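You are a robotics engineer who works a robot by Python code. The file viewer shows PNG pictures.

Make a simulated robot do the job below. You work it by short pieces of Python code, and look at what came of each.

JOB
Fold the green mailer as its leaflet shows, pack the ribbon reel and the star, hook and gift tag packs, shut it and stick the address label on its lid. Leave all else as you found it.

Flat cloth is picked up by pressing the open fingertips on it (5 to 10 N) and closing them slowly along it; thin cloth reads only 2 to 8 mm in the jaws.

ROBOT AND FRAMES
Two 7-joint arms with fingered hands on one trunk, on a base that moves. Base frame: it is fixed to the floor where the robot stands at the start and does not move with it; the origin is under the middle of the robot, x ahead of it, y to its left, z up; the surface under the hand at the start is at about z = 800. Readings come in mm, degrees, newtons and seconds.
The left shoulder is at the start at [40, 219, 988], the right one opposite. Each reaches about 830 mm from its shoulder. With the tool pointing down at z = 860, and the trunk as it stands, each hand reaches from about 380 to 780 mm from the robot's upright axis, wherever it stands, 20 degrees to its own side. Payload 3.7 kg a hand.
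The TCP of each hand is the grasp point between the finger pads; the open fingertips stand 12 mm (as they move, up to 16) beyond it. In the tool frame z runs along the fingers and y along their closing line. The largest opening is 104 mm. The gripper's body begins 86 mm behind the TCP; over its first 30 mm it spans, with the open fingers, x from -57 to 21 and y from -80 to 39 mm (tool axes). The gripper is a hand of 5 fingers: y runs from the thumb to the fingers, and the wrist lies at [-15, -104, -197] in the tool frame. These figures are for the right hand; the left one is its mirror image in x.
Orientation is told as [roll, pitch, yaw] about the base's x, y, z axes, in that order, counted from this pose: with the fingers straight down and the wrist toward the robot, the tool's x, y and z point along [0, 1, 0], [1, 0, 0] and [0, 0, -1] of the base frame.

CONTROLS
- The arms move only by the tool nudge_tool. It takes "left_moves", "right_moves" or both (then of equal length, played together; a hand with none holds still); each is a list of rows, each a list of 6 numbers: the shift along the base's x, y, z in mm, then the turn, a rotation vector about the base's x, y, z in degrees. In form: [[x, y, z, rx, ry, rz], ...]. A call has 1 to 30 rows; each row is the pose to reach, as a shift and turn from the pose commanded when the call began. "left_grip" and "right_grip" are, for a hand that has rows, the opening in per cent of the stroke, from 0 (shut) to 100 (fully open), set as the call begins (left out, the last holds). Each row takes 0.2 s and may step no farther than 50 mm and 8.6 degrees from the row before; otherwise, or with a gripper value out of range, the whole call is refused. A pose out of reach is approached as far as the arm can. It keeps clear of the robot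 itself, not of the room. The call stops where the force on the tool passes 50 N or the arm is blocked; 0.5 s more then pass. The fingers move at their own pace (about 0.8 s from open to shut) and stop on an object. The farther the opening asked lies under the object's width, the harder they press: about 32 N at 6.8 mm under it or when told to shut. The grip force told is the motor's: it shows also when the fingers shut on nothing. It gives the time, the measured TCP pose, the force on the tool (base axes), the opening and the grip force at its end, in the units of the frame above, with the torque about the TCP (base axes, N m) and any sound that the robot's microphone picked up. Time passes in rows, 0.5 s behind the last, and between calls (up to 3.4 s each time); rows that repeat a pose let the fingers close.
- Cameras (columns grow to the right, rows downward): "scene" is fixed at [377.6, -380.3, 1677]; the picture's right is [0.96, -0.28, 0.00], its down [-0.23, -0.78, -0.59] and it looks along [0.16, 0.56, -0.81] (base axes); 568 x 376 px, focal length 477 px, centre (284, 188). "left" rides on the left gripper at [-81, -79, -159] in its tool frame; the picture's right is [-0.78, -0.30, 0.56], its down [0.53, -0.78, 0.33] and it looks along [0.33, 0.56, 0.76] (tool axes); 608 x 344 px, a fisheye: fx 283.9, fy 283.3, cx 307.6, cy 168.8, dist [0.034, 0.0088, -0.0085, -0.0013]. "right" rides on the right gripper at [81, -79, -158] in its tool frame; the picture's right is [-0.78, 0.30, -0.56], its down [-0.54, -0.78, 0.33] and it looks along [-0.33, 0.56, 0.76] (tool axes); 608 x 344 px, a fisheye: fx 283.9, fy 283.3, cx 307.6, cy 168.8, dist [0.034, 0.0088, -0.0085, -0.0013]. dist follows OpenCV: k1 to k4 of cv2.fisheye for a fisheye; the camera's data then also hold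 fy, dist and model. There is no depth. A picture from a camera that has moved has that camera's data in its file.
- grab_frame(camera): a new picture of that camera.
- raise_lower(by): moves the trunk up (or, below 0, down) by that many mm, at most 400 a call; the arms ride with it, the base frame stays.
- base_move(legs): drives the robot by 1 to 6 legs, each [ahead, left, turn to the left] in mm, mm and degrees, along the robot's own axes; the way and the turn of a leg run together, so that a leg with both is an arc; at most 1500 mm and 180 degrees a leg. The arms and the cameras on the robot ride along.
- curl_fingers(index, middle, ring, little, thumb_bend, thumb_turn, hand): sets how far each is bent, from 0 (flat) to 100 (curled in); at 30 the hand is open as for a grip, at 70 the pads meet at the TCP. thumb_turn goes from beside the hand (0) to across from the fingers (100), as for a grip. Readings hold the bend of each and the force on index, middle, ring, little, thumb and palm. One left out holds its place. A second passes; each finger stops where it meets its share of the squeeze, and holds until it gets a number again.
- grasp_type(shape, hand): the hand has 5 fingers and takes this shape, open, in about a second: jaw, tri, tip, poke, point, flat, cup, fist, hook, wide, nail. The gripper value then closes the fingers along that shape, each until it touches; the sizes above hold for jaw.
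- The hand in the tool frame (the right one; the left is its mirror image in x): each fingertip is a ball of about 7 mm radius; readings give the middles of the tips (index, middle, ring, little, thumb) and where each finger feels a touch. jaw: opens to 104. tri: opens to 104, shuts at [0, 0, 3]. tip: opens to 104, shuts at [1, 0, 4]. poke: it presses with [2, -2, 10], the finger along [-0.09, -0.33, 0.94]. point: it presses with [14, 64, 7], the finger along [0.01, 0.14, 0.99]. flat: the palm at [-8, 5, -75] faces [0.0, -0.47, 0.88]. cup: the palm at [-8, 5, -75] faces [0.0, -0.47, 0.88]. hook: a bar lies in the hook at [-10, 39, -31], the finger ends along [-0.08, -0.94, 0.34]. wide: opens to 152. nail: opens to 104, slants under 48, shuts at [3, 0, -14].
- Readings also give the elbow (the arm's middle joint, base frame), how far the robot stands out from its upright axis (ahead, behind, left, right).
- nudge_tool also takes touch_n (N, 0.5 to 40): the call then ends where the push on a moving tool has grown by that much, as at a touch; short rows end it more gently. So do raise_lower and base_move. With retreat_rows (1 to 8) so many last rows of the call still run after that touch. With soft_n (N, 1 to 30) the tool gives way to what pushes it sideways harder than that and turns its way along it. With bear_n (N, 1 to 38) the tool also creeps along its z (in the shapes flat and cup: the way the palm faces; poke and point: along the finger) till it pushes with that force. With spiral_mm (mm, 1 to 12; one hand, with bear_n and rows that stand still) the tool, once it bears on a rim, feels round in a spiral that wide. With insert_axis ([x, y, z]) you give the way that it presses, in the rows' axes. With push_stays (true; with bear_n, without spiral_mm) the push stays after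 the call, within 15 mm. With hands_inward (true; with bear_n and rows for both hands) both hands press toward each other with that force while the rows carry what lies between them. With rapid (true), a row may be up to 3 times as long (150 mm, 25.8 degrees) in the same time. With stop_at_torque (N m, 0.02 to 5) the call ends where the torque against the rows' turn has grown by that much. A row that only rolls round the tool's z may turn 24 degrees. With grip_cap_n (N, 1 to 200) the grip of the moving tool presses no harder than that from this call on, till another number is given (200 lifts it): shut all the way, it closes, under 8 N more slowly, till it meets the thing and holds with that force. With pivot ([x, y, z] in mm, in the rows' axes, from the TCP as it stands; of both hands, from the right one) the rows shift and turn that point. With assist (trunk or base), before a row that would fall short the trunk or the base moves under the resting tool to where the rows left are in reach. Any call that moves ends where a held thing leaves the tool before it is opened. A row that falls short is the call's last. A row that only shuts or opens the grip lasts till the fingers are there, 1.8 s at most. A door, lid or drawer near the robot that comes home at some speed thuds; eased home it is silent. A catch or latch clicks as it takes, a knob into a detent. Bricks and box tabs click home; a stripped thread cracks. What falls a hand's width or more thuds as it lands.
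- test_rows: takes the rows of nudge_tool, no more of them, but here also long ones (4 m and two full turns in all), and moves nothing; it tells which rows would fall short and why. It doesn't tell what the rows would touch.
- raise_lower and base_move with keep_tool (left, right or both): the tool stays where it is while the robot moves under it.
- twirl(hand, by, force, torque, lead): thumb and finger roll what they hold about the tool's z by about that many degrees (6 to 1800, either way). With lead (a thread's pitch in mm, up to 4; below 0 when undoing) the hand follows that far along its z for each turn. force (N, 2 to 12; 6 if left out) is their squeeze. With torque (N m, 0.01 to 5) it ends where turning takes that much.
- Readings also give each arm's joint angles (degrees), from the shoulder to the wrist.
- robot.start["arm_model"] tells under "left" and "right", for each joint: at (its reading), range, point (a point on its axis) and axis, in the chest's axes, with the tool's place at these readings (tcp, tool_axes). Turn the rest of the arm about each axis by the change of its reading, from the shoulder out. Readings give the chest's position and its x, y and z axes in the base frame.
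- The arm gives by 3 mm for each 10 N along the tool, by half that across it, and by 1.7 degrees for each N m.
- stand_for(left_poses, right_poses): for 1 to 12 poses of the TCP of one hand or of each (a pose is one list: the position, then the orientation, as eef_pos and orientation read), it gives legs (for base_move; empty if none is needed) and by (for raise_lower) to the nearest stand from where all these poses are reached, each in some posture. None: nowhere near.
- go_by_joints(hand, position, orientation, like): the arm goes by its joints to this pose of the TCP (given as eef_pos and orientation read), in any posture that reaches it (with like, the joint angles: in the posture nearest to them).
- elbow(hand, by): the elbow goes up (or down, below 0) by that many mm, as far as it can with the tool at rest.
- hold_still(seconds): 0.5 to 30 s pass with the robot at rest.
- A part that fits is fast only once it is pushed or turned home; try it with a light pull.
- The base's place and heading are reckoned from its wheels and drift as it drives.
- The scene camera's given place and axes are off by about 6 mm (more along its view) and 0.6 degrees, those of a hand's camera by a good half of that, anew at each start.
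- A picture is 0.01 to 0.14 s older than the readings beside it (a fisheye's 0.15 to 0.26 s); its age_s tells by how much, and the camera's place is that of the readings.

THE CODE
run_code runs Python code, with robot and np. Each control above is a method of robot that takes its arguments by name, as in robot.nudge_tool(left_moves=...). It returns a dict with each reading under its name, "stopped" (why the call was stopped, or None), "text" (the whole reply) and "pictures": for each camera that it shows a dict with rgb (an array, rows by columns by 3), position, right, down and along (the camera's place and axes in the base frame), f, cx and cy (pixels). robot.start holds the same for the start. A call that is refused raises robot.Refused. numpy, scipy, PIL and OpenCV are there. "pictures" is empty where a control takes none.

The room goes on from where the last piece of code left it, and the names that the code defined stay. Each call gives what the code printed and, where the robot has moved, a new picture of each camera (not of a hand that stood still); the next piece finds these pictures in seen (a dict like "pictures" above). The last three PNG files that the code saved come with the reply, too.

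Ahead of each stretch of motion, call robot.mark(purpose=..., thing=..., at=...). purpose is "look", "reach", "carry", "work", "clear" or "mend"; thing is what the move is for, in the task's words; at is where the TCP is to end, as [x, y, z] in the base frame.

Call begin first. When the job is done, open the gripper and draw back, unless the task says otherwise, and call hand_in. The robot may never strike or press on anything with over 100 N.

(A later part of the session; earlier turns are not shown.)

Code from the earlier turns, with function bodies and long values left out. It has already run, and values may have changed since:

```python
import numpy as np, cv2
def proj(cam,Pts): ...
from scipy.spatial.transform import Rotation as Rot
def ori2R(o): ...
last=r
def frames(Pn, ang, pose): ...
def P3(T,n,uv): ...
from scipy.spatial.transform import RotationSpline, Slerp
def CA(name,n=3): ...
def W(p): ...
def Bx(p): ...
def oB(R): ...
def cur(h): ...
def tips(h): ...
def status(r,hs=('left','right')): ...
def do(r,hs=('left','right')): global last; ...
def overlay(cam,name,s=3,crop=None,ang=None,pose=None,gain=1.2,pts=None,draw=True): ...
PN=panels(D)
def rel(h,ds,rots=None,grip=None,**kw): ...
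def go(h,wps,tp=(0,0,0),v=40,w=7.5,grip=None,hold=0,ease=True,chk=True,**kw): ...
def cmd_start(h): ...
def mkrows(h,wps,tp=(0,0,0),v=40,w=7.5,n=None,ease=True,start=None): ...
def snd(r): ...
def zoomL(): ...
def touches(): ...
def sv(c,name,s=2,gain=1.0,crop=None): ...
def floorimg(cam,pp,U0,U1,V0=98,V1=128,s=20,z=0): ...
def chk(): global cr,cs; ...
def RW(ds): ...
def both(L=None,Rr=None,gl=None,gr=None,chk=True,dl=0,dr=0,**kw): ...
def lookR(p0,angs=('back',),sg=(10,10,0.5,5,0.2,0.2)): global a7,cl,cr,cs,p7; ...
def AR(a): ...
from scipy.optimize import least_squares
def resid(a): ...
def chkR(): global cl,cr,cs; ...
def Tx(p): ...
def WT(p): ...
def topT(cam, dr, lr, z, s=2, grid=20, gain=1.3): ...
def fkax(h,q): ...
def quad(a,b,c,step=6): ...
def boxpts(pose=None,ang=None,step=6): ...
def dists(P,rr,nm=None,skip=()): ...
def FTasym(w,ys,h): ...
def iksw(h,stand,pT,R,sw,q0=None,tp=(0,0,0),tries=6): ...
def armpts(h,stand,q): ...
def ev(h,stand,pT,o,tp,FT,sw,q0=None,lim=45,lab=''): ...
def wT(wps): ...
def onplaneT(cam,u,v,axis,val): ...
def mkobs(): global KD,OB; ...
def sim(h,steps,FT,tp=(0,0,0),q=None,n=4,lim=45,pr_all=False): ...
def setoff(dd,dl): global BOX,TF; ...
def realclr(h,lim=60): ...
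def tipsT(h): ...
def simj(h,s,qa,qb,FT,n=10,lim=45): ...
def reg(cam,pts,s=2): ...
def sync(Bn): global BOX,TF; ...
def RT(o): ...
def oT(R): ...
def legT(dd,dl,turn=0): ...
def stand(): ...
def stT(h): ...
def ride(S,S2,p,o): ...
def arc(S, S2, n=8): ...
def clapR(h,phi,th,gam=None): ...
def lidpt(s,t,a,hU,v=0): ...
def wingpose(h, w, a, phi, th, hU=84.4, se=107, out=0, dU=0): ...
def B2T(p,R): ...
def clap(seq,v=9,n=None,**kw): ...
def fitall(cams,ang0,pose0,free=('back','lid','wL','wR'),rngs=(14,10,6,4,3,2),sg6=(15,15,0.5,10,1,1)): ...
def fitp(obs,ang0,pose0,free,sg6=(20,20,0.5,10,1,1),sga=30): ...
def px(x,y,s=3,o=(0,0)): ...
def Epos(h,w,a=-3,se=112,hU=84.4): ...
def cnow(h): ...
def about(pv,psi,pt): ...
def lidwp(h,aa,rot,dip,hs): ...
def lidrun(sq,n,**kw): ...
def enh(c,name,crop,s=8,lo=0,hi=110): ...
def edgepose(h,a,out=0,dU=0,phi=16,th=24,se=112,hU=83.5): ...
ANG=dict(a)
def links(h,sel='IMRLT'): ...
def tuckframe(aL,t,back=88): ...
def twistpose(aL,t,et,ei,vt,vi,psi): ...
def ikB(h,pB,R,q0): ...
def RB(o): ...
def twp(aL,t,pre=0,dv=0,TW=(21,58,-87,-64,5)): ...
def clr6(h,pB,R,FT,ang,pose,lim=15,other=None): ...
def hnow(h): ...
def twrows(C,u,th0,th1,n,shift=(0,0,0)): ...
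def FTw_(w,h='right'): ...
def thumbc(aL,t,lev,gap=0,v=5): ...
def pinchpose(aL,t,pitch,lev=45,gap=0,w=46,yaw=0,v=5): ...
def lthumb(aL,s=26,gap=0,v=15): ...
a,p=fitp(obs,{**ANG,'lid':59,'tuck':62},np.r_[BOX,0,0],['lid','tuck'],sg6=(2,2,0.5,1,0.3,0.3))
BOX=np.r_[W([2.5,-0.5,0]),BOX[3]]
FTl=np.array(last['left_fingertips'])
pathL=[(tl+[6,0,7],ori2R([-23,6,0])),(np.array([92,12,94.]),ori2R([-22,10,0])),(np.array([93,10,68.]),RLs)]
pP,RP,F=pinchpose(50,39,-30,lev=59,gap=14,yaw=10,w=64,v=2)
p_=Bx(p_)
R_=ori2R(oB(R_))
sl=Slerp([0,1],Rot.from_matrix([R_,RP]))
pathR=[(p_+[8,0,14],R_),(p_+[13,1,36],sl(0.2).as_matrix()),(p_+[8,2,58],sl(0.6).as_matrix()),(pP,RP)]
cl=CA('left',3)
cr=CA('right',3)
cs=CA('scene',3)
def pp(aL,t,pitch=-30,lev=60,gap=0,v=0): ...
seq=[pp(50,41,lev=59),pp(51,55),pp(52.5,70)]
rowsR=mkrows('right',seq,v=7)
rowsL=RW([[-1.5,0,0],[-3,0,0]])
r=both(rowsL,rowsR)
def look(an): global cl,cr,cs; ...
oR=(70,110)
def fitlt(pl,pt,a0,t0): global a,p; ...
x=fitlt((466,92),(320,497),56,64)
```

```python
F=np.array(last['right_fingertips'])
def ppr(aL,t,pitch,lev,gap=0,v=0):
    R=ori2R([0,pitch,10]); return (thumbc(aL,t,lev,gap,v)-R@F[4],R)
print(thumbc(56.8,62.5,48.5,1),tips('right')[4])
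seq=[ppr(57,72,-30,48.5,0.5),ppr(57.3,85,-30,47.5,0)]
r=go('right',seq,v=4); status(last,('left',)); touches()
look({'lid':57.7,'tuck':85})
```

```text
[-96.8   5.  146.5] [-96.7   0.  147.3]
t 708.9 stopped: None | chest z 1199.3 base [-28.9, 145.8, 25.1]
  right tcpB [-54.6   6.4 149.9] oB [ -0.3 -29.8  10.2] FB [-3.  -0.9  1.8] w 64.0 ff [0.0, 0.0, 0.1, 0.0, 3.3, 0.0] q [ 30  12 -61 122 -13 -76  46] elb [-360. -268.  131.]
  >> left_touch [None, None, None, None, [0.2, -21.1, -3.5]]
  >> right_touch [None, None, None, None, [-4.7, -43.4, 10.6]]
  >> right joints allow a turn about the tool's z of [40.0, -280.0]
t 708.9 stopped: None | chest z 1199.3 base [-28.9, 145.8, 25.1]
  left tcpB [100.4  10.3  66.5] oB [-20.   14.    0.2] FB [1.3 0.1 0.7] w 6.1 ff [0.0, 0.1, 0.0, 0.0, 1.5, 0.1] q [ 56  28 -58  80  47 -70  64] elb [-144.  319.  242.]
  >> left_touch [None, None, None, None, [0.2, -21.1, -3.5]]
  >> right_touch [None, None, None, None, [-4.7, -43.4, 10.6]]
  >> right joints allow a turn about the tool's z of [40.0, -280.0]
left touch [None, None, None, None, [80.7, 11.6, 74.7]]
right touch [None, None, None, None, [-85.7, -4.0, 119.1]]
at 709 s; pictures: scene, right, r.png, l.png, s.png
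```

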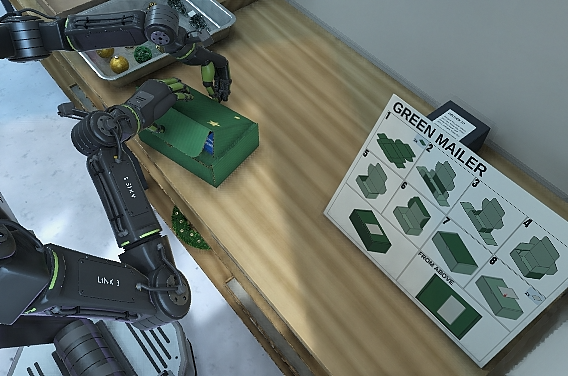

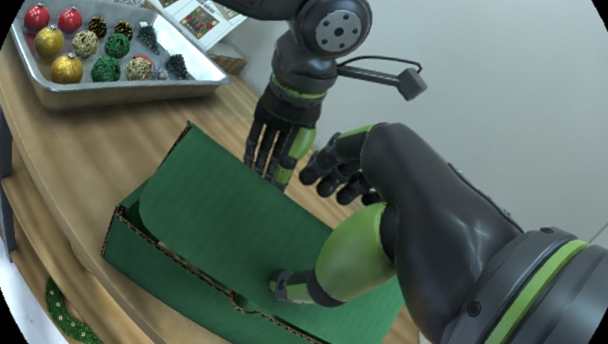

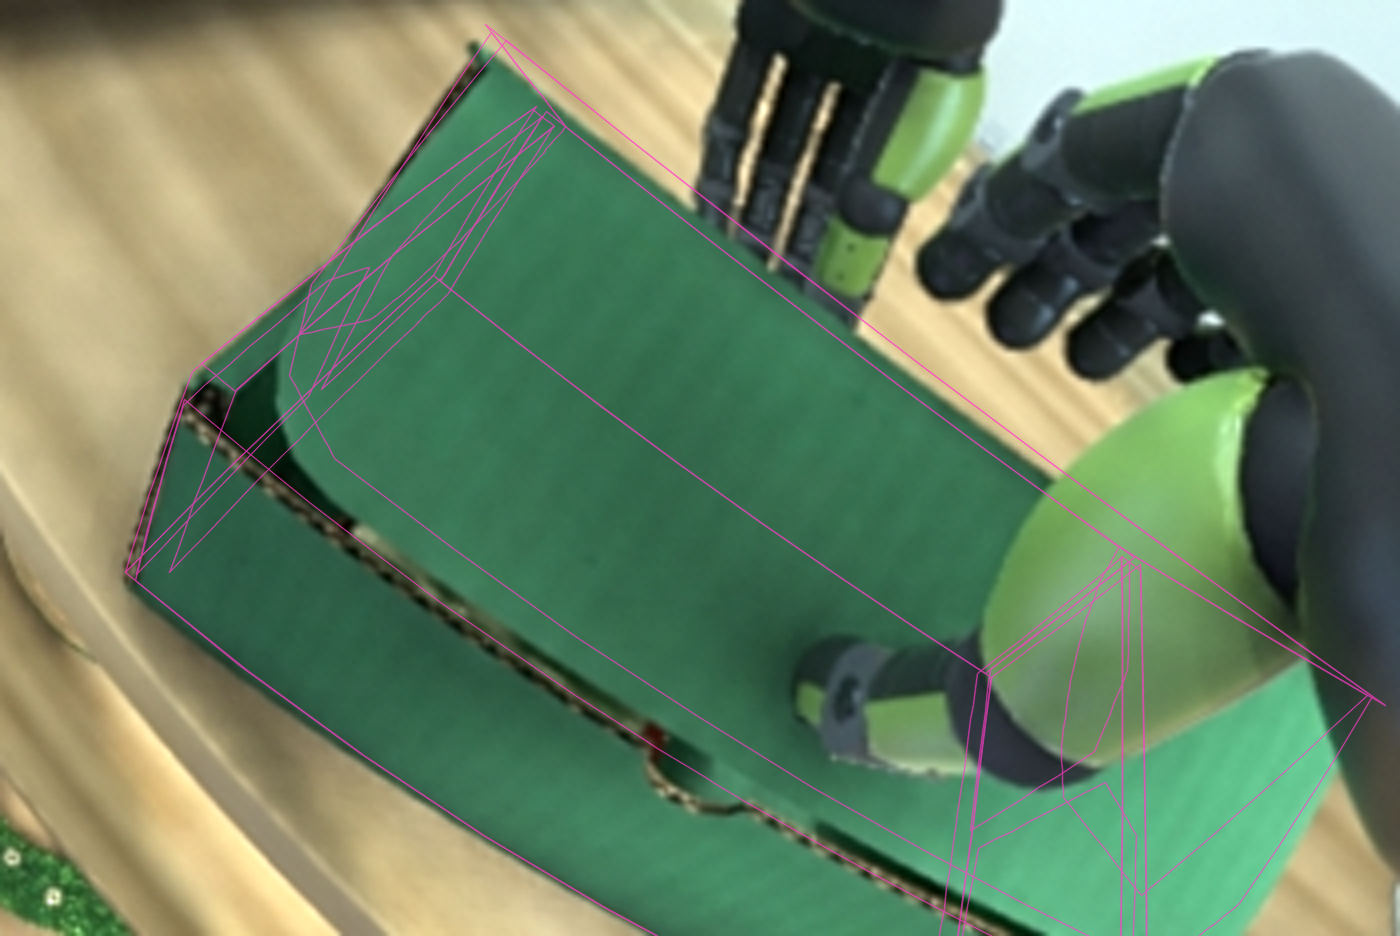

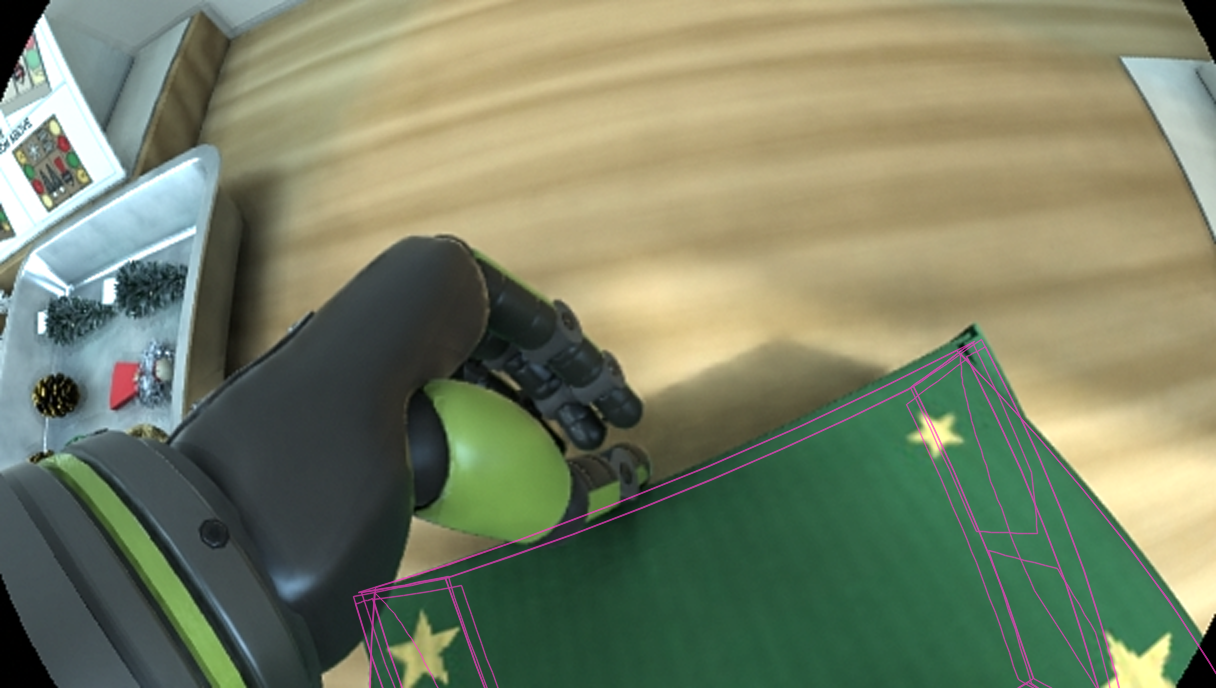

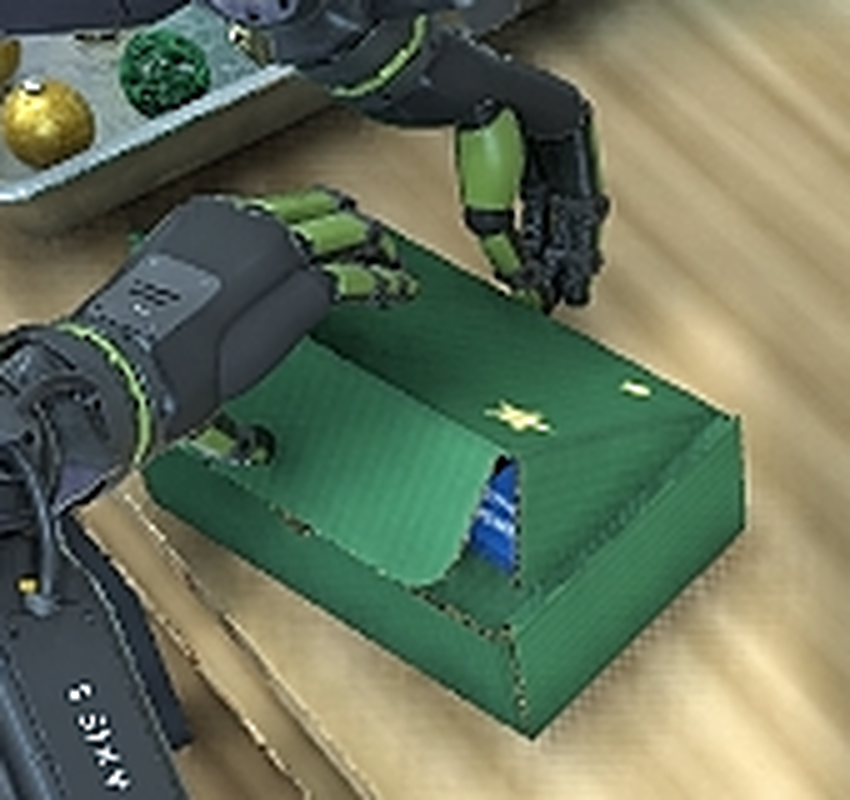

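```python
BOX=np.r_[W([1.5,0,0]),BOX[3]]; B0=np.r_[BOX,0,0]
x=fitlt((474,50),(328,492),59,80)
print(thumbc(x[0]-0.4,x[1],42,1,0),tips('right')[4])
```

```text
lid,tuck [59.9 82.2] res [-2.  -0.5 -2.  -2.5 -0.5] thumb [ 43.2   0.5 -10.8] tip [-96.8  -0.   98.2]
[-87.7   0.  128.2] [-87.8   0.5 126.9]
at 709 s; pictures: none, as the robot has not moved
```

```python
F=np.array(last['right_fingertips']); oth=hnow('left'); q=np.array(last['right_joint angles'])
plan=[(59.3,93,-24,42.5),(59,105,-18,42),(62,105,-18,41),(66,104,-20,39),(71,101,-20,35)]
for s_ in plan:
    pB,R=ppr(*s_); an={**ANG,'lid':s_[0]+0.4,'tuck':s_[1]}; T=frames(PN,an,BOX); q,e,pts,ds=ikB('right',pB,R,q)
    print(s_,'th',(pB+R@F[4]).round(),'idx',(((W(pB+F[:2]@R.T)-T['lid'][1])@T['lid'][0]).round()-[155,0,0]).tolist(),'tip',Bx(P3(T,'tuck',[(378,0)])[0]).round(),q.round(),clr6('right',pB,R,F,an,B0,10,oth))
r=go('right',[ppr(*s_) for s_ in plan[:2]],v=3.5,w=2.5); status(last,('left',)); touches()
look({'lid':59.5,'tuck':104})
```

```text
(59.3, 93, -24, 42.5) th [-81.   0. 122.] idx [[116.0, 19.0, -20.0], [114.0, 1.0, -21.0]] tip [-85.  -0.  92.] [ 32.  10. -59. 118.  -6. -79.  43.] {'tuck': (0, 'T3', [349, 0])}
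(59, 105, -18, 42) th [-74.   0. 118.] idx [[101.0, 19.0, -15.0], [99.0, 2.0, -16.0]] tip [-72.   0.  87.] [ 35.   7. -57. 113.   0. -82.  41.] {'lid': (5, 'I3', [256, 19]), 'tuck': (0, 'T3', [349, 0])}
(62, 105, -18, 41) th [-75.   0. 111.] idx [[99.0, 19.0, -14.0], [96.0, 2.0, -14.0]] tip [-72.  -0.  79.] [ 34.   8. -57. 113.  -1. -82.  41.] {'lid': (4, 'I3', [254, 19]), 'tuck': (0, 'T3', [348, 0])}
(66, 104, -20, 39) th [-78.   0. 102.] idx [[98.0, 19.0, -14.0], [95.0, 1.0, -14.0]] tip [-73.  -0.  69.] [ 33.   9. -58. 114.  -4. -79.  43.] {'lid': (4, 'I3', [253, 19]), 'tuck': (0, 'T3', [346, 0])}
(71, 101, -20, 35) th [-81.   0.  93.] idx [[96.0, 19.0, -13.0], [94.0, 1.0, -13.0]] tip [-75.  -0.  56.] [ 32.   9. -59. 114.  -5. -78.  43.] {'front': (10, 'T3', [-171, 0]), 'lid': (3, 'I3', [251, 19]), 'tuck': (0, 'T3', [342, 0])}
t 711.0 stopped: None | chest z 1199.3 base [-28.9, 145.9, 25.1]
  right tcpB [-38.5   6.1 134.4] oB [  0.2 -17.8   9.7] FB [-2.9  0.1  2.8] w 65.3 ff [0.0, 0.1, 0.0, 0.1, 4.5, 0.0] q [ 35   7 -56 114   0 -83  41] elb [-333. -251.  146.]
  >> left_touch [None, None, None, None, [0.3, -21.6, -4.5]]
  >> right_touch [None, None, None, None, [0.0, -38.0, 6.6]]
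  >> right joints allow a turn about the tool's z of [40.0, -230.0]
t 711.0 stopped: None | chest z 1199.3 base [-28.9, 145.9, 25.1]
  left tcpB [100.5  10.5  67. ] oB [-20.   14.    0.2] FB [ 4.1 -0.5 -0.7] w 5.4 ff [0.0, 0.0, 0.0, 0.0, 4.1, 0.0] q [ 56  28 -58  80  47 -70  64] elb [-146.  319.  242.]
  >> left_touch [None, None, None, None, [0.3, -21.6, -4.5]]
  >> right_touch [None, None, None, None, [0.0, -38.0, 6.6]]
  >> right joints allow a turn about the tool's z of [40.0, -230.0]
left touch [None, None, None, None, [80.5, 12.3, 76.2]]
right touch [None, None, None, None, [-72.2, 0.4, 116.5]]
at 711 s; pictures: scene, right, r.png, l.png, s.png
```

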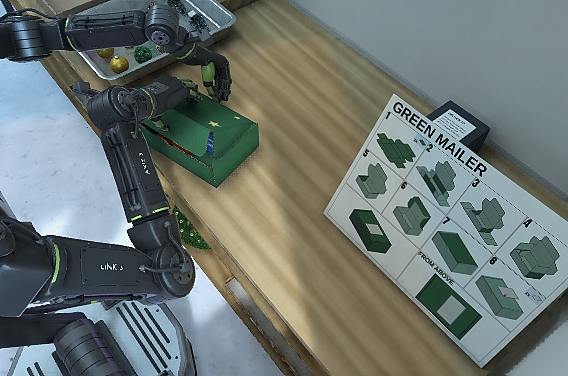

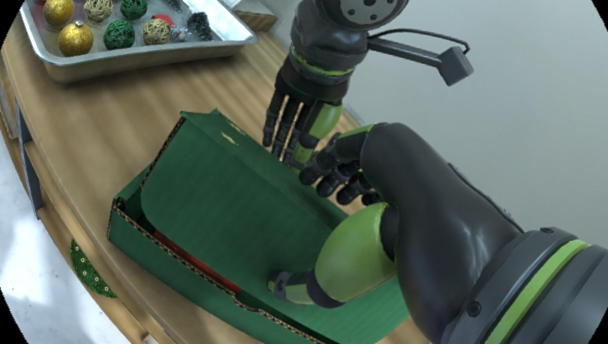

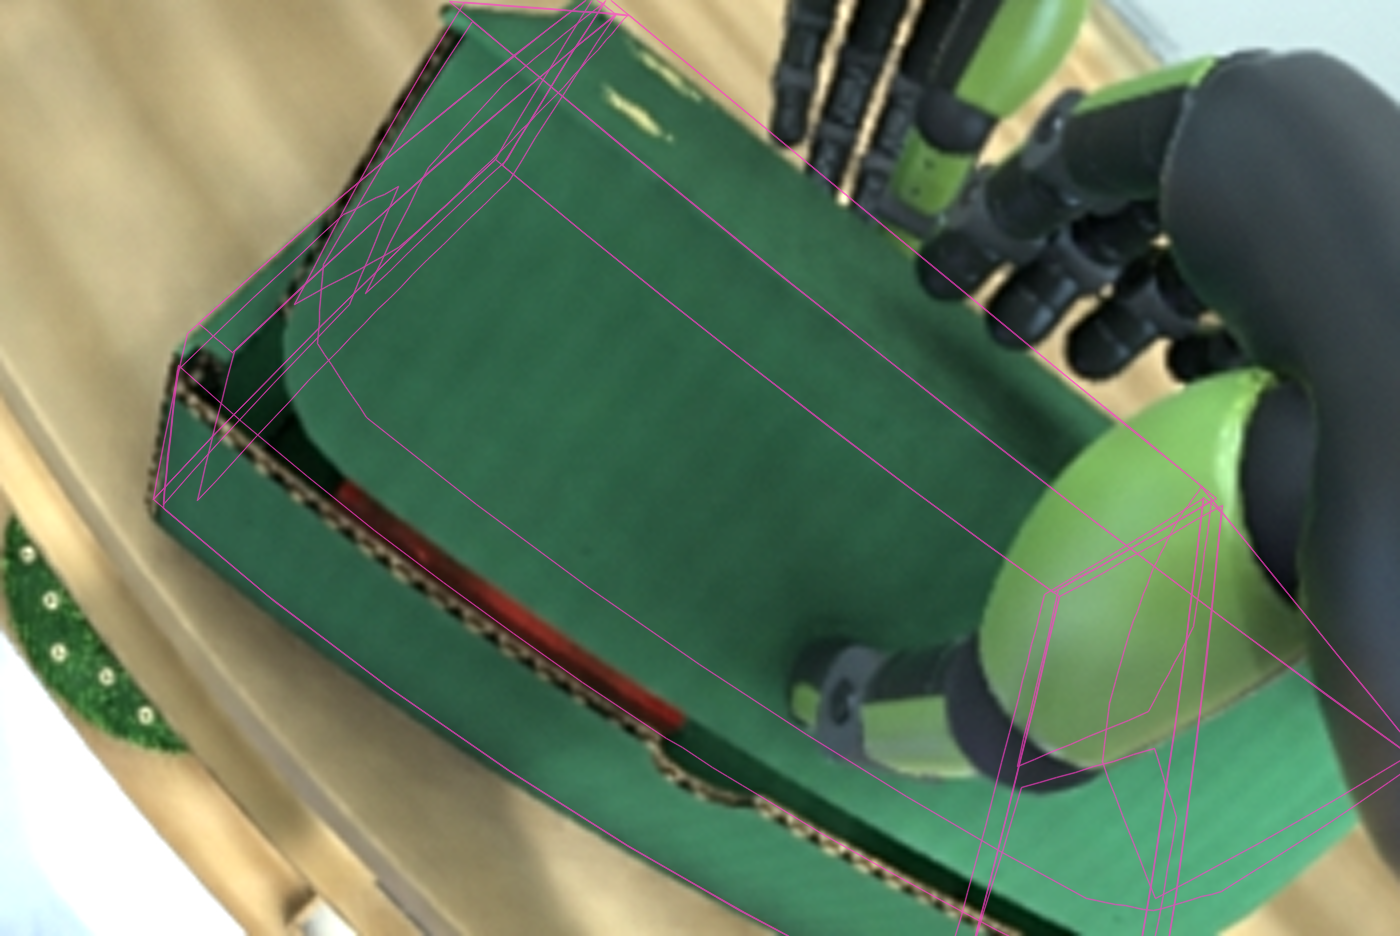

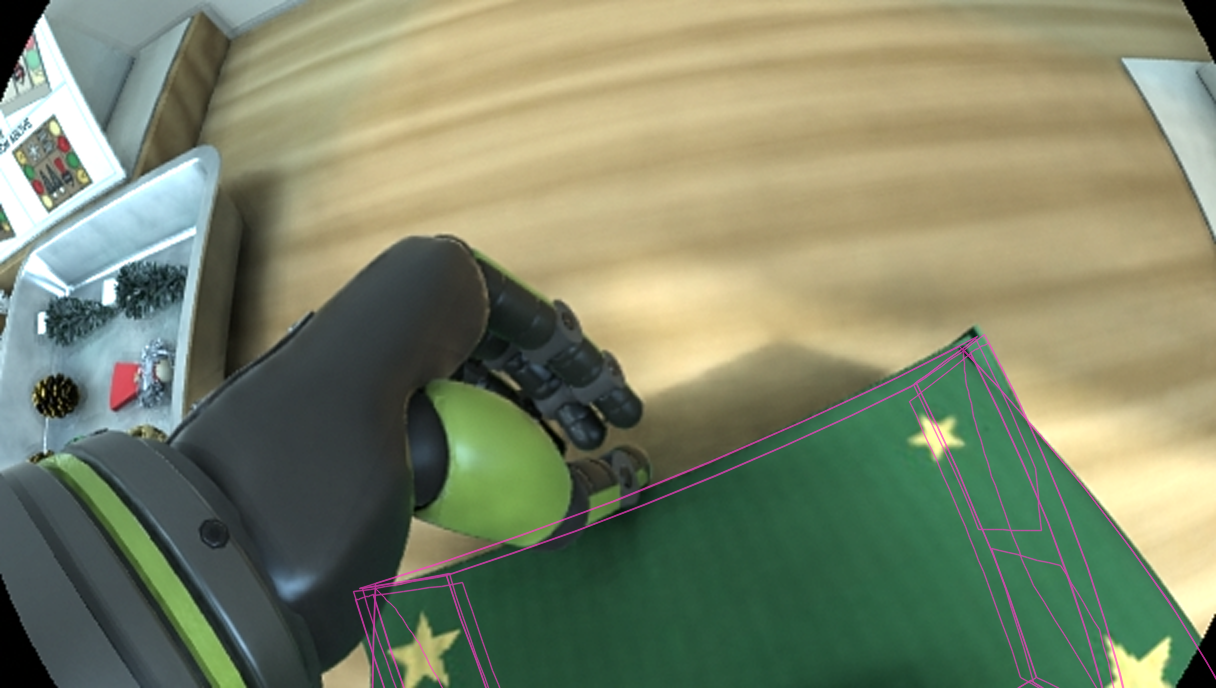

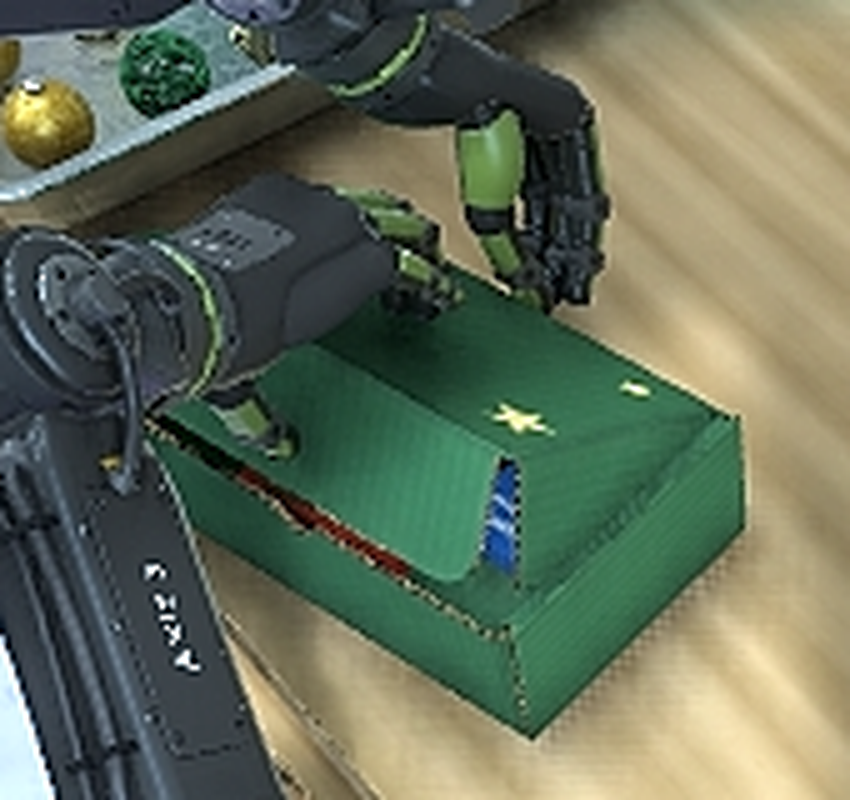

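```python
x=fitlt((446,10),(335,478),60,97)
print(tips('right').round(), ppr(59,105,-18,42)[0], Bx(cmd_start('right')[0]))
an={**ANG,'lid':x[0],'tuck':x[1]}
overlay(cr,'r.png',4,(70,100,420,344),gain=1.6,ang=an)
# scene: own registration
o=(110,40)
obs=[(cs,'base',(-80,-123),px(532,742,5,o)),(cs,'base',(80,-123),px(746,528,5,o)),(cs,'soR',(80,-199),px(738,415,5,o)),(cs,'soR',(-78,-199),px(512,632,5,o)),(cs,'lid',(307.5,-110),px(508,450,5,o)),(cs,'tuck',(375,-94),px(448,581,5,o))]
a2,p2=fitp(obs,an,np.r_[BOX,0,0],['lid','tuck'],sg6=(30,30,5,10,1,1)); T=frames(PN,a2,np.zeros(4)); print(P3(T,'tuck',[(378,0)]).round(1))
overlay(cs,'s.png',8,(130,90,270,195),ang=a2,pose=p2,gain=1.4)
```

```text
lid,tuck [60.5 94.3] res [-2.4  1.4 -1.1 -5.1  4.4] thumb [41.3  0.8 -5.9] tip [-84.1  -0.   88.6]
[[ -1.  19. 143.]
 [  1.   1. 142.]
 [  4. -15. 147.]
 [  5. -29. 159.]
 [-77.   1. 118.]] [-37.9   6.5 133.7] [-37.8   6.2 133.1]
dpose [ -4.2 -16.4  -0.8] -0.02 tilt [ 0.1 -0. ] {'lid': 58.0, 'tuck': 93.1} res [-0.1  0.5  0.3 -0.1 -0.2 -0.4 -0.4 -0.1  0.5  0.4 -0.1 -0.3]
[[-84.8   0.   96.4]]
at 711 s; pictures: r.png, s.png
```

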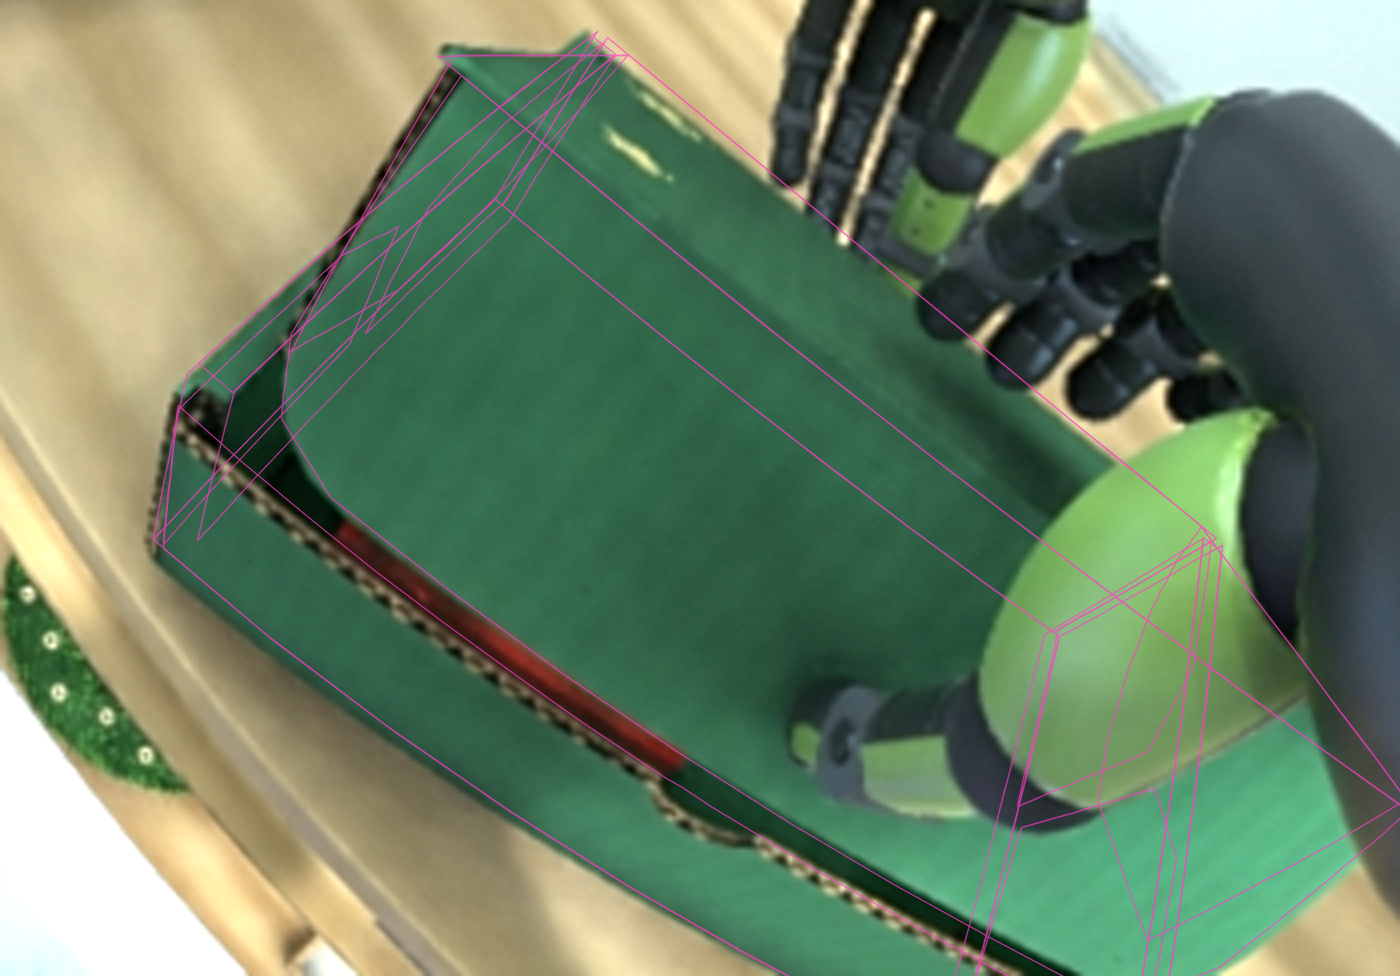

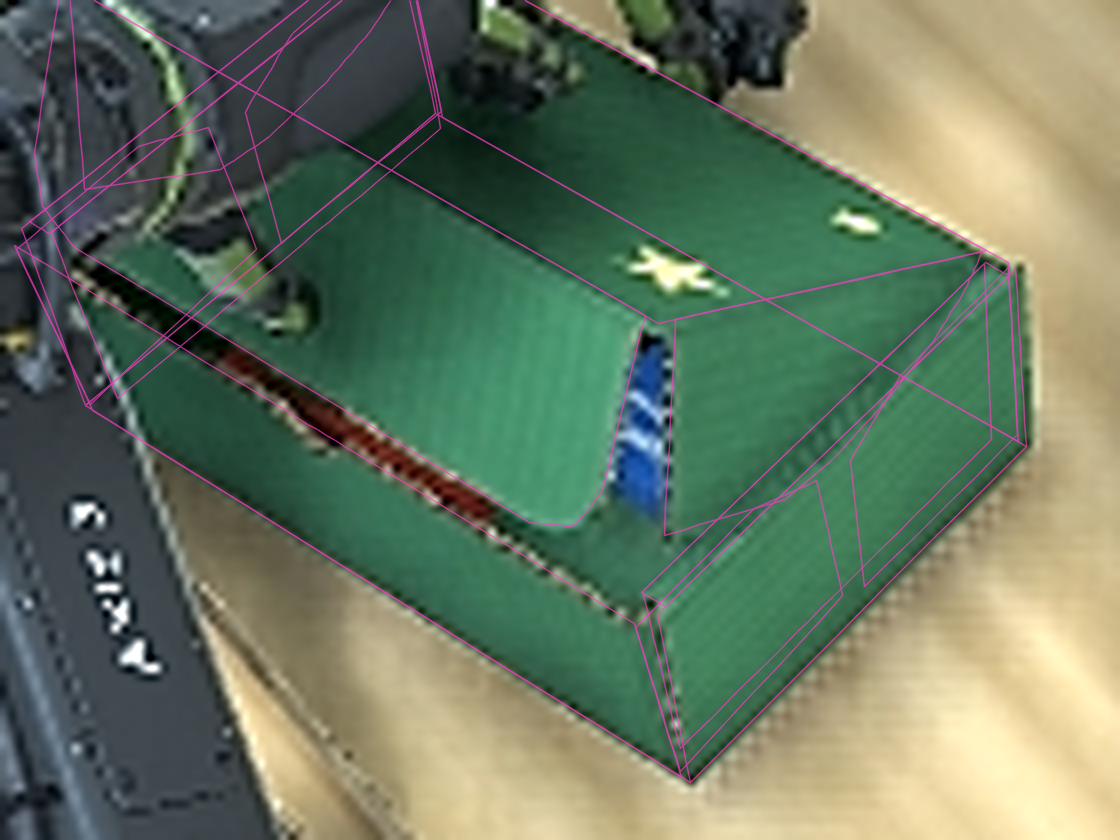

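```python
r=rel('right',[[1.8,0,-0.8],[3.6,0,-1.6],[5.2,0,-2.4],[6.5,0,-3.2]]); status(last,('left',)); touches()
cl=CA('left',3); cr=CA('right',3); cs=CA('scene',3)
overlay(cr,'r.png',4,(70,100,420,344),gain=1.6,ang={**ANG,'lid':60.5,'tuck':102})
overlay(cs,'s.png',8,(130,90,270,195),ang={**a2,'tuck':102},pose=p2,gain=1.4)
```

```text
t 712.3 stopped: None | chest z 1199.3 base [-28.9, 145.8, 25.1]
  right tcpB [-32.6   7.1 130.3] oB [  0.3 -17.8   9.7] FB [-2.9 -0.4  2.5] w 62.0 ff [0.0, 0.1, 0.0, 0.1, 4.4, 0.1] q [ 35   7 -56 113   0 -82  41] elb [-330. -251.  144.]
  >> left_touch [None, None, None, None, [1.0, -22.8, -4.4]]
  >> right_touch [None, None, None, None, [-0.4, -34.8, 6.6]]
  >> right joints allow a turn about the tool's z of [40.0, -230.0]
t 712.3 stopped: None | chest z 1199.3 base [-28.9, 145.8, 25.1]
  left tcpB [100.7  10.6  67.1] oB [-20.   14.    0.2] FB [ 5.1 -0.5 -1.3] w 5.0 ff [0.0, 0.1, 0.0, 0.0, 4.4, 0.0] q [ 56  28 -58  80  47 -70  64] elb [-146.  319.  242.]
  >> left_touch [None, None, None, None, [1.0, -22.8, -4.4]]
  >> right_touch [None, None, None, None, [-0.4, -34.8, 6.6]]
  >> right joints allow a turn about the tool's z of [40.0, -230.0]
left touch [None, None, None, None, [79.5, 13.0, 76.3]]
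right touch [None, None, None, None, [-63.2, 1.5, 113.3]]
at 712 s; pictures: scene, right, r.png, s.png
```

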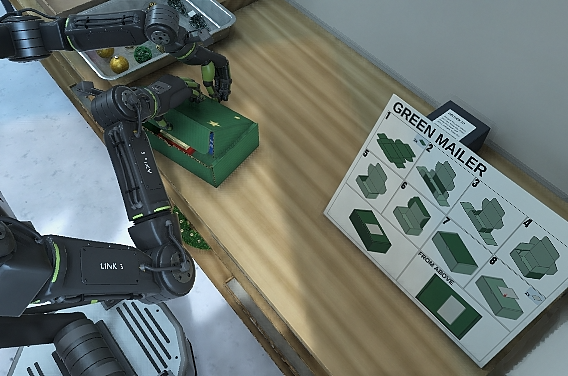

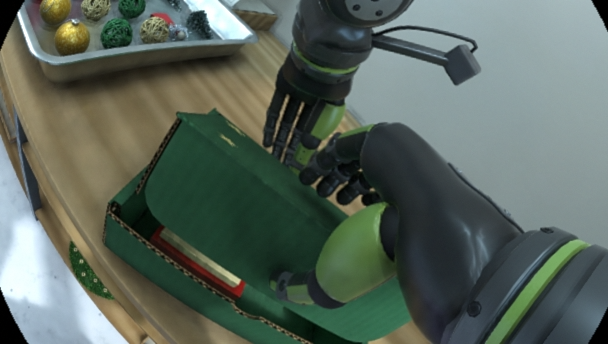

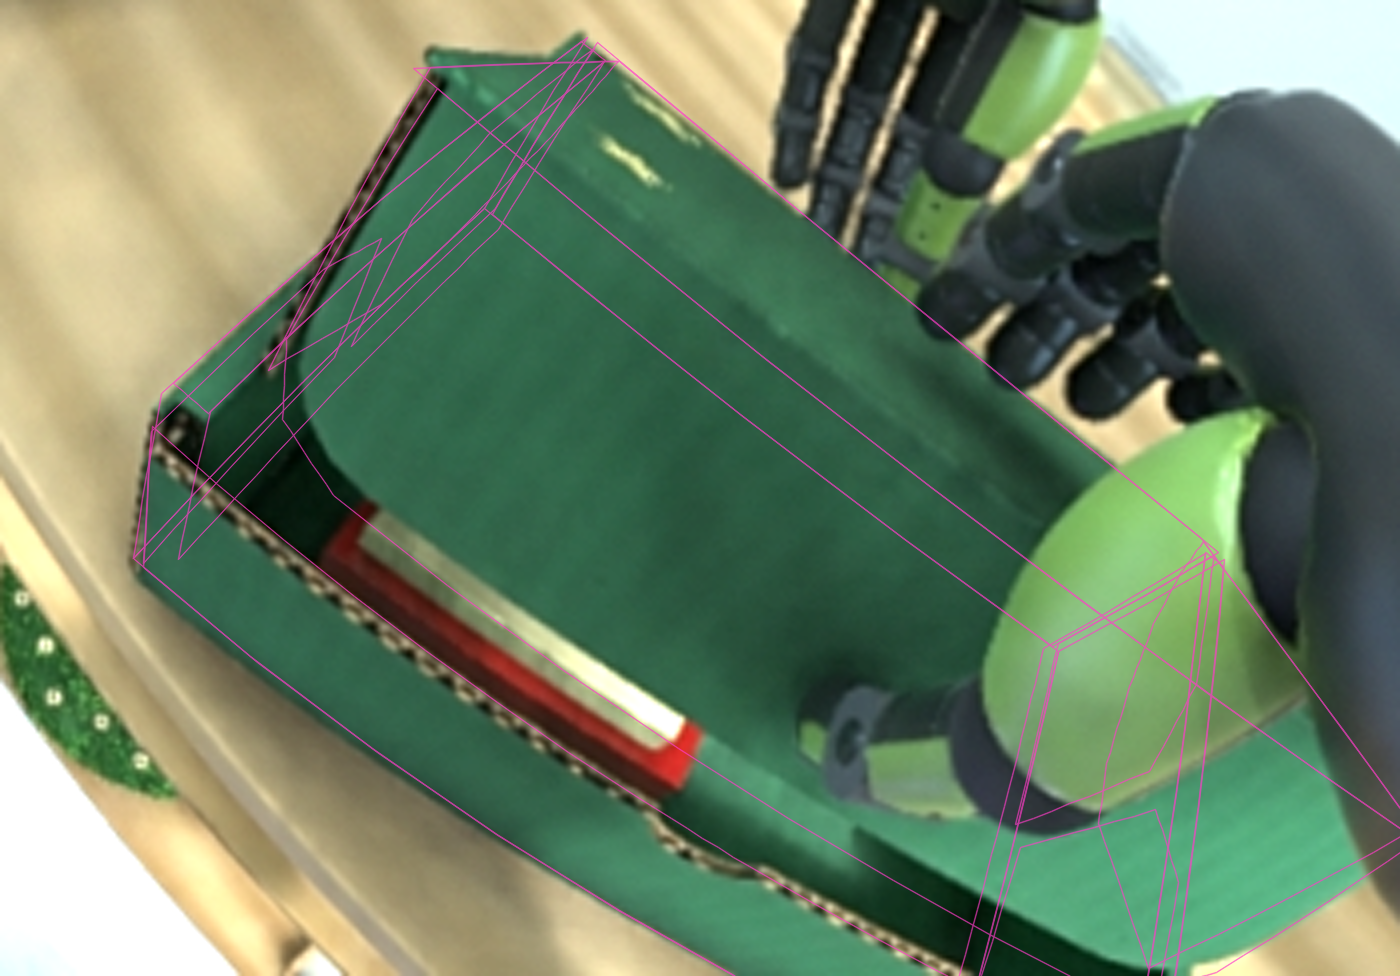

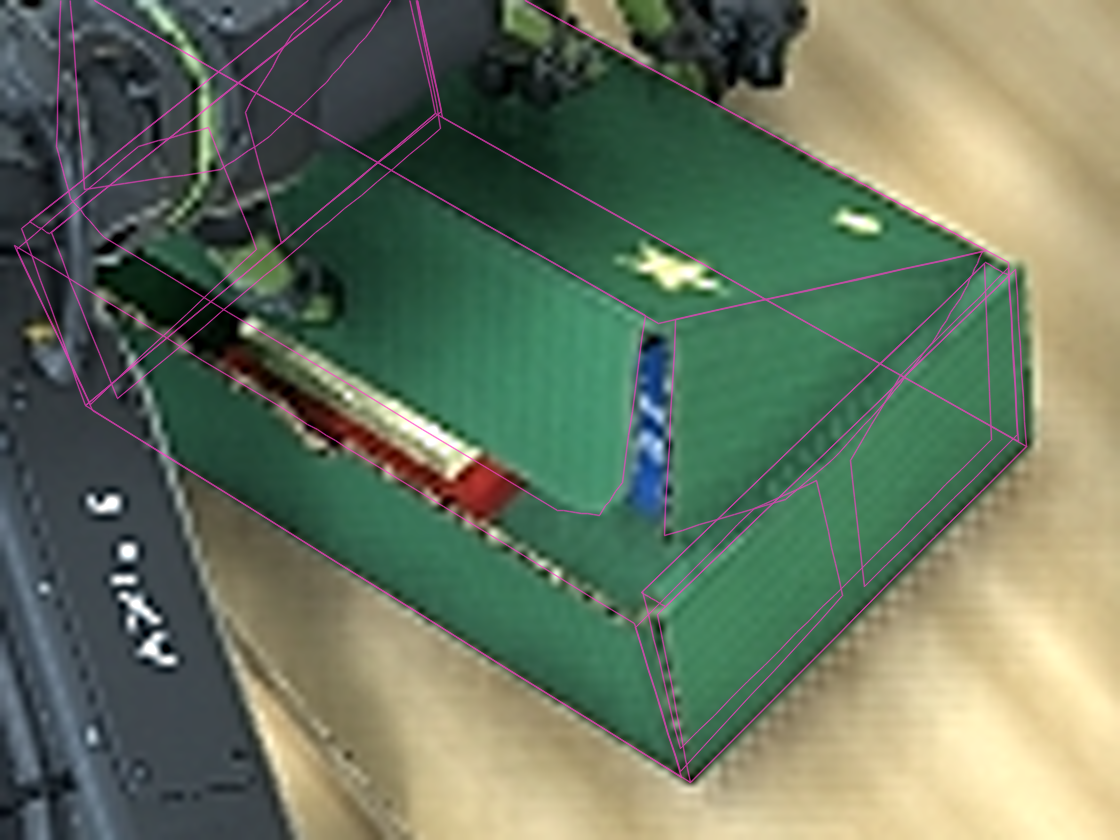

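```python
ds=[[-0.5,0,-2],[-1.4,0,-6],[-2.4,0,-10],[-3.4,0,-14],[-4.4,0,-18],[-5.4,0,-22],[-6,0,-24.5]]
robot.mark(purpose='work',thing='mailer lid',at=W(Bx(cur('right')[0])+ds[-1]).round().tolist())
r=rel('right',ds,touch_n=8); status(last,('left',)); touches(); snd(r); print(tips('right').round())
cl=CA('left',3); cr=CA('right',3); cs=CA('scene',3)
overlay(cr,'r.png',4,(70,80,420,344),gain=1.6,ang={**ANG,'lid':70,'tuck':102})
overlay(cs,'s.png',8,(130,90,270,195),ang={**a2,'lid':69,'tuck':102},pose=p2,gain=1.4)
```

```text
t 714.2 stopped: None | chest z 1198.8 base [-28.9, 145.8, 25.1]
  right tcpB [-36.8   7.2 107.8] oB [  0.2 -18.1   9.9] FB [-2.6  0.7  2.6] w 63.7 ff [1.3, 1.9, 0.0, 0.0, 3.1, 0.0] q [ 33   9 -58 112  -2 -78  43] elb [-342. -260.  137.]
  >> left_touch [None, None, None, None, [1.3, -21.6, -3.2]]
  >> right_touch [[5.7, 36.3, 7.4], [-7.5, 37.9, 11.7], None, None, [-1.6, -35.8, 5.5]]
  >> right joints allow a turn about the tool's z of [40.0, -230.0]
t 714.2 stopped: None | chest z 1198.8 base [-28.9, 145.8, 25.1]
  left tcpB [100.2  11.7  67.1] oB [-20.   14.    0.2] FB [4.2 0.2 0.4] w 4.6 ff [0.1, 0.1, 0.0, 0.0, 4.3, 0.0] q [ 56  28 -57  80  48 -70  64] elb [-146.  319.  242.]
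  >> left_touch [None, None, None, None, [1.3, -21.6, -3.2]]
  >> right_touch [[5.7, 36.3, 7.4], [-7.5, 37.9, 11.7], None, None, [-1.6, -35.8, 5.5]]
  >> right joints allow a turn about the tool's z of [40.0, -230.0]
left touch [None, None, None, None, [79.9, 14.0, 74.8]]
right touch [[-1.5, 19.2, 112.0], [3.6, 6.7, 108.4], None, None, [-68.4, 0.1, 91.4]]
SOUND: [] []
[[  0.  20. 117.]
 [  3.   2. 116.]
 [  6. -14. 121.]
 [  7. -28. 132.]
 [-75.   1.  93.]]
at 714 s; pictures: scene, right, r.png, s.png
```

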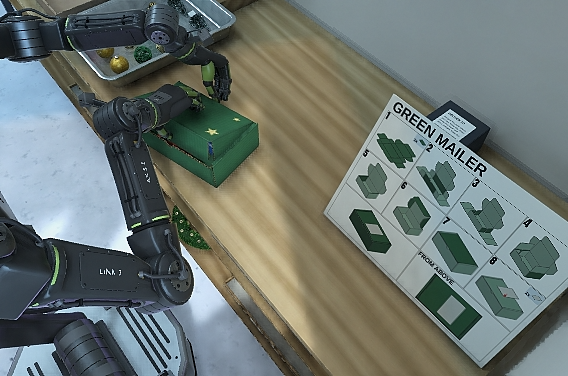

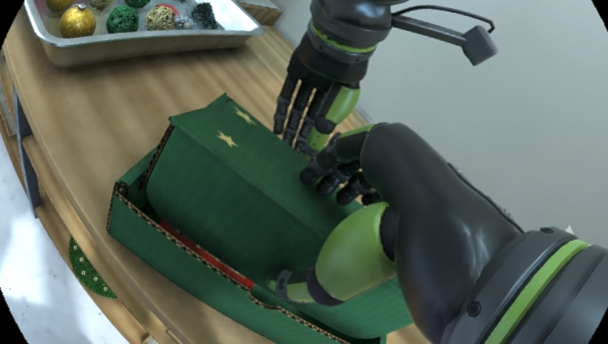

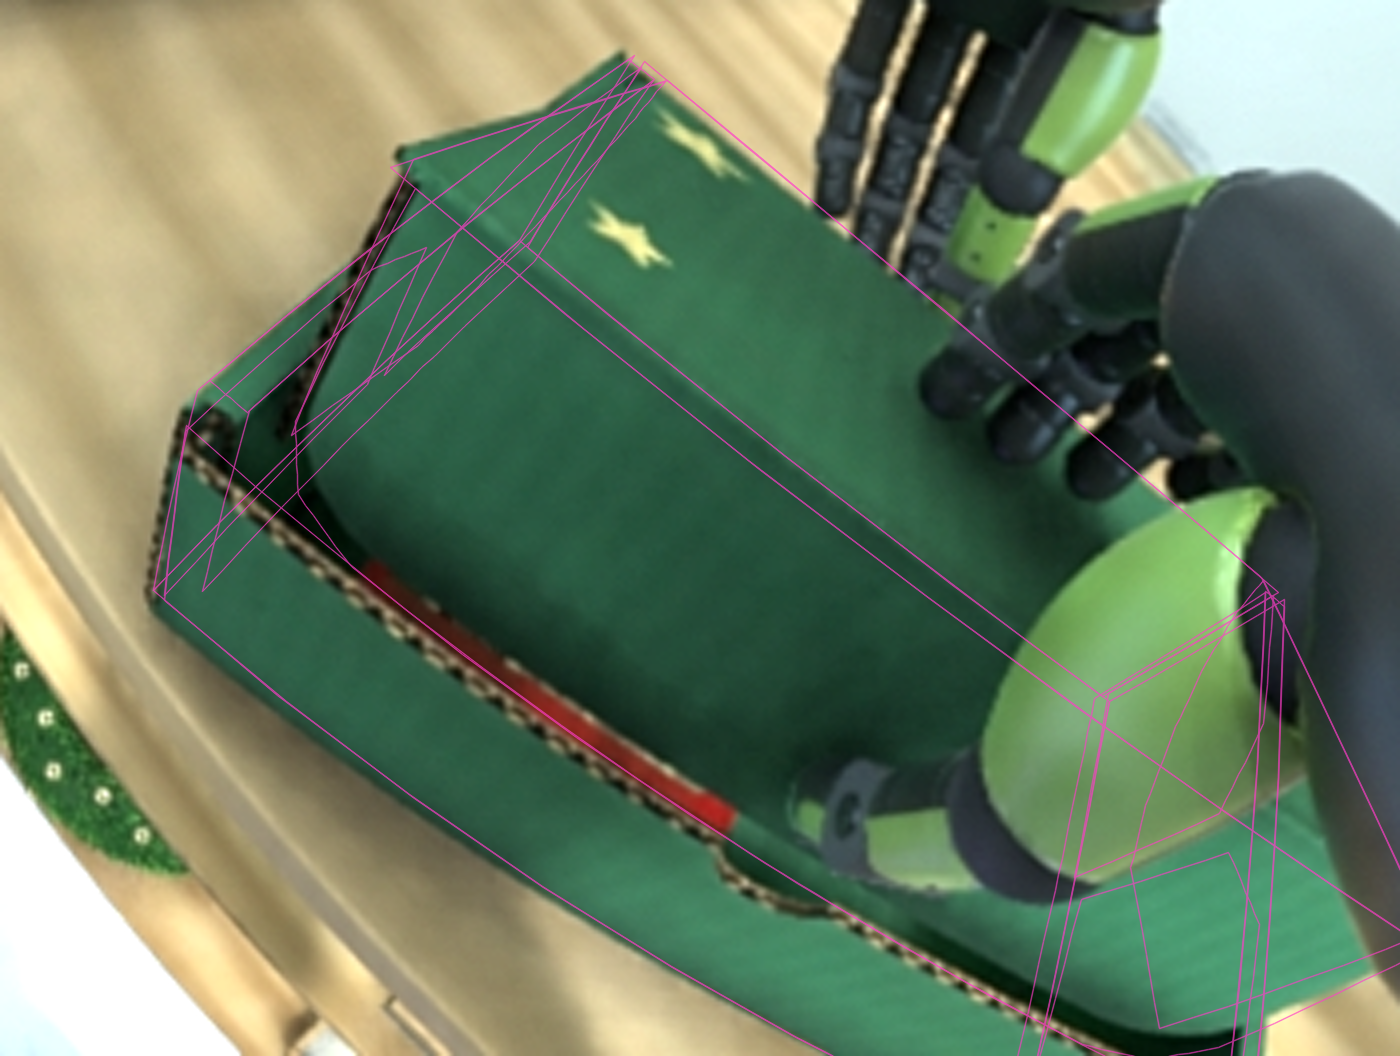

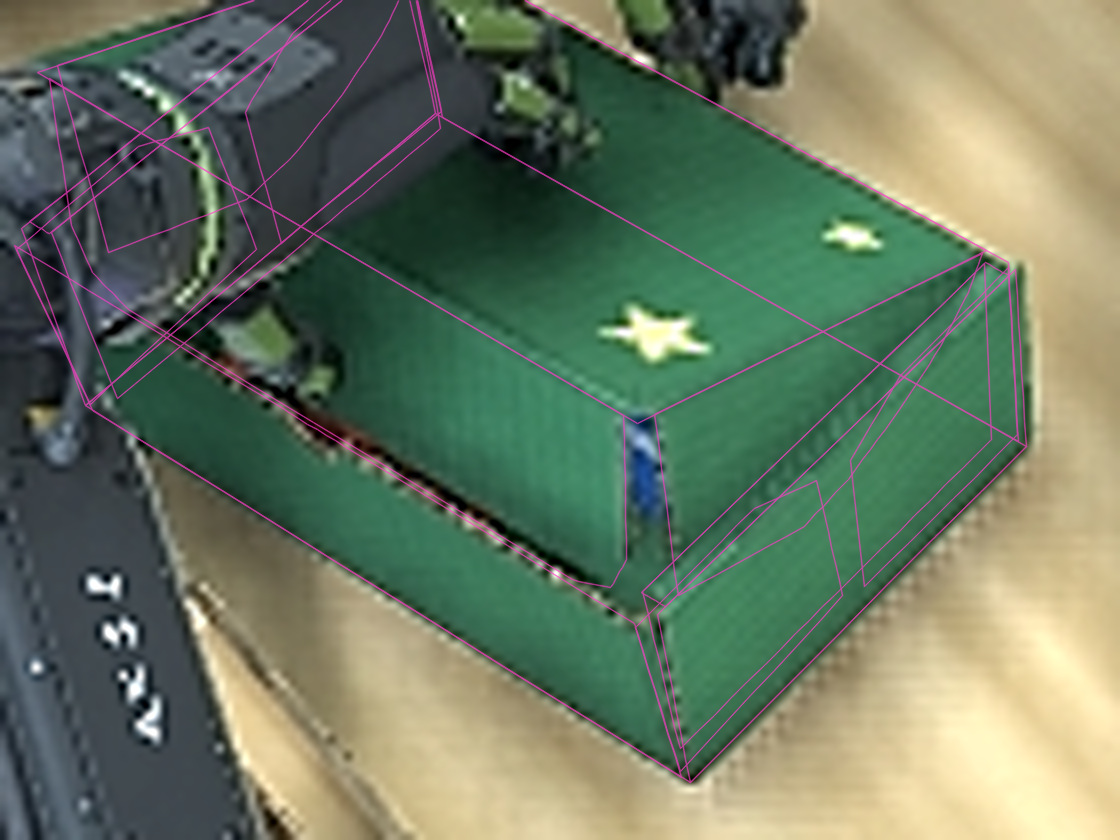

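```python
print(last['right_bend'])
r=do(robot.curl_fingers(thumb_bend=18,hand='right'),('right',)); touches(); snd(r); print(tips('right').round())
cr=CA('right',3); cs=CA('scene',3)
overlay(cr,'r.png',4,(70,80,420,344),gain=1.6,ang={**ANG,'lid':69,'tuck':94})
overlay(cs,'s.png',8,(130,90,270,195),ang={**a2,'lid':68,'tuck':94},pose=p2,gain=1.4)
```

```text
[45.0, 45.0, 46.0, 45.0, 47.0, 99.0]
t 715.5 stopped: None | chest z 1198.7 base [-28.9, 145.8, 25.1]
  right tcpB [-35.7   6.5 106.6] oB [  0.2 -18.    9.9] FB [0.6 0.  0.1] w 96.2 ff [0.1, 0.0, 0.0, 0.1, 0.0, 0.0] q [ 33   9 -58 112  -2 -78  43] elb [-345. -257.  137.]
  >> left_mean force [1.37, 0.89, 0.44]
  >> right_mean force [-0.98, -0.11, 0.92]
SOUND: [] []
[[   3.   19.  115.]
 [   4.    2.  115.]
 [   7.  -14.  119.]
 [   8.  -29.  131.]
 [-102.  -10.   89.]]
at 715 s; pictures: scene, right, r.png, s.png
```

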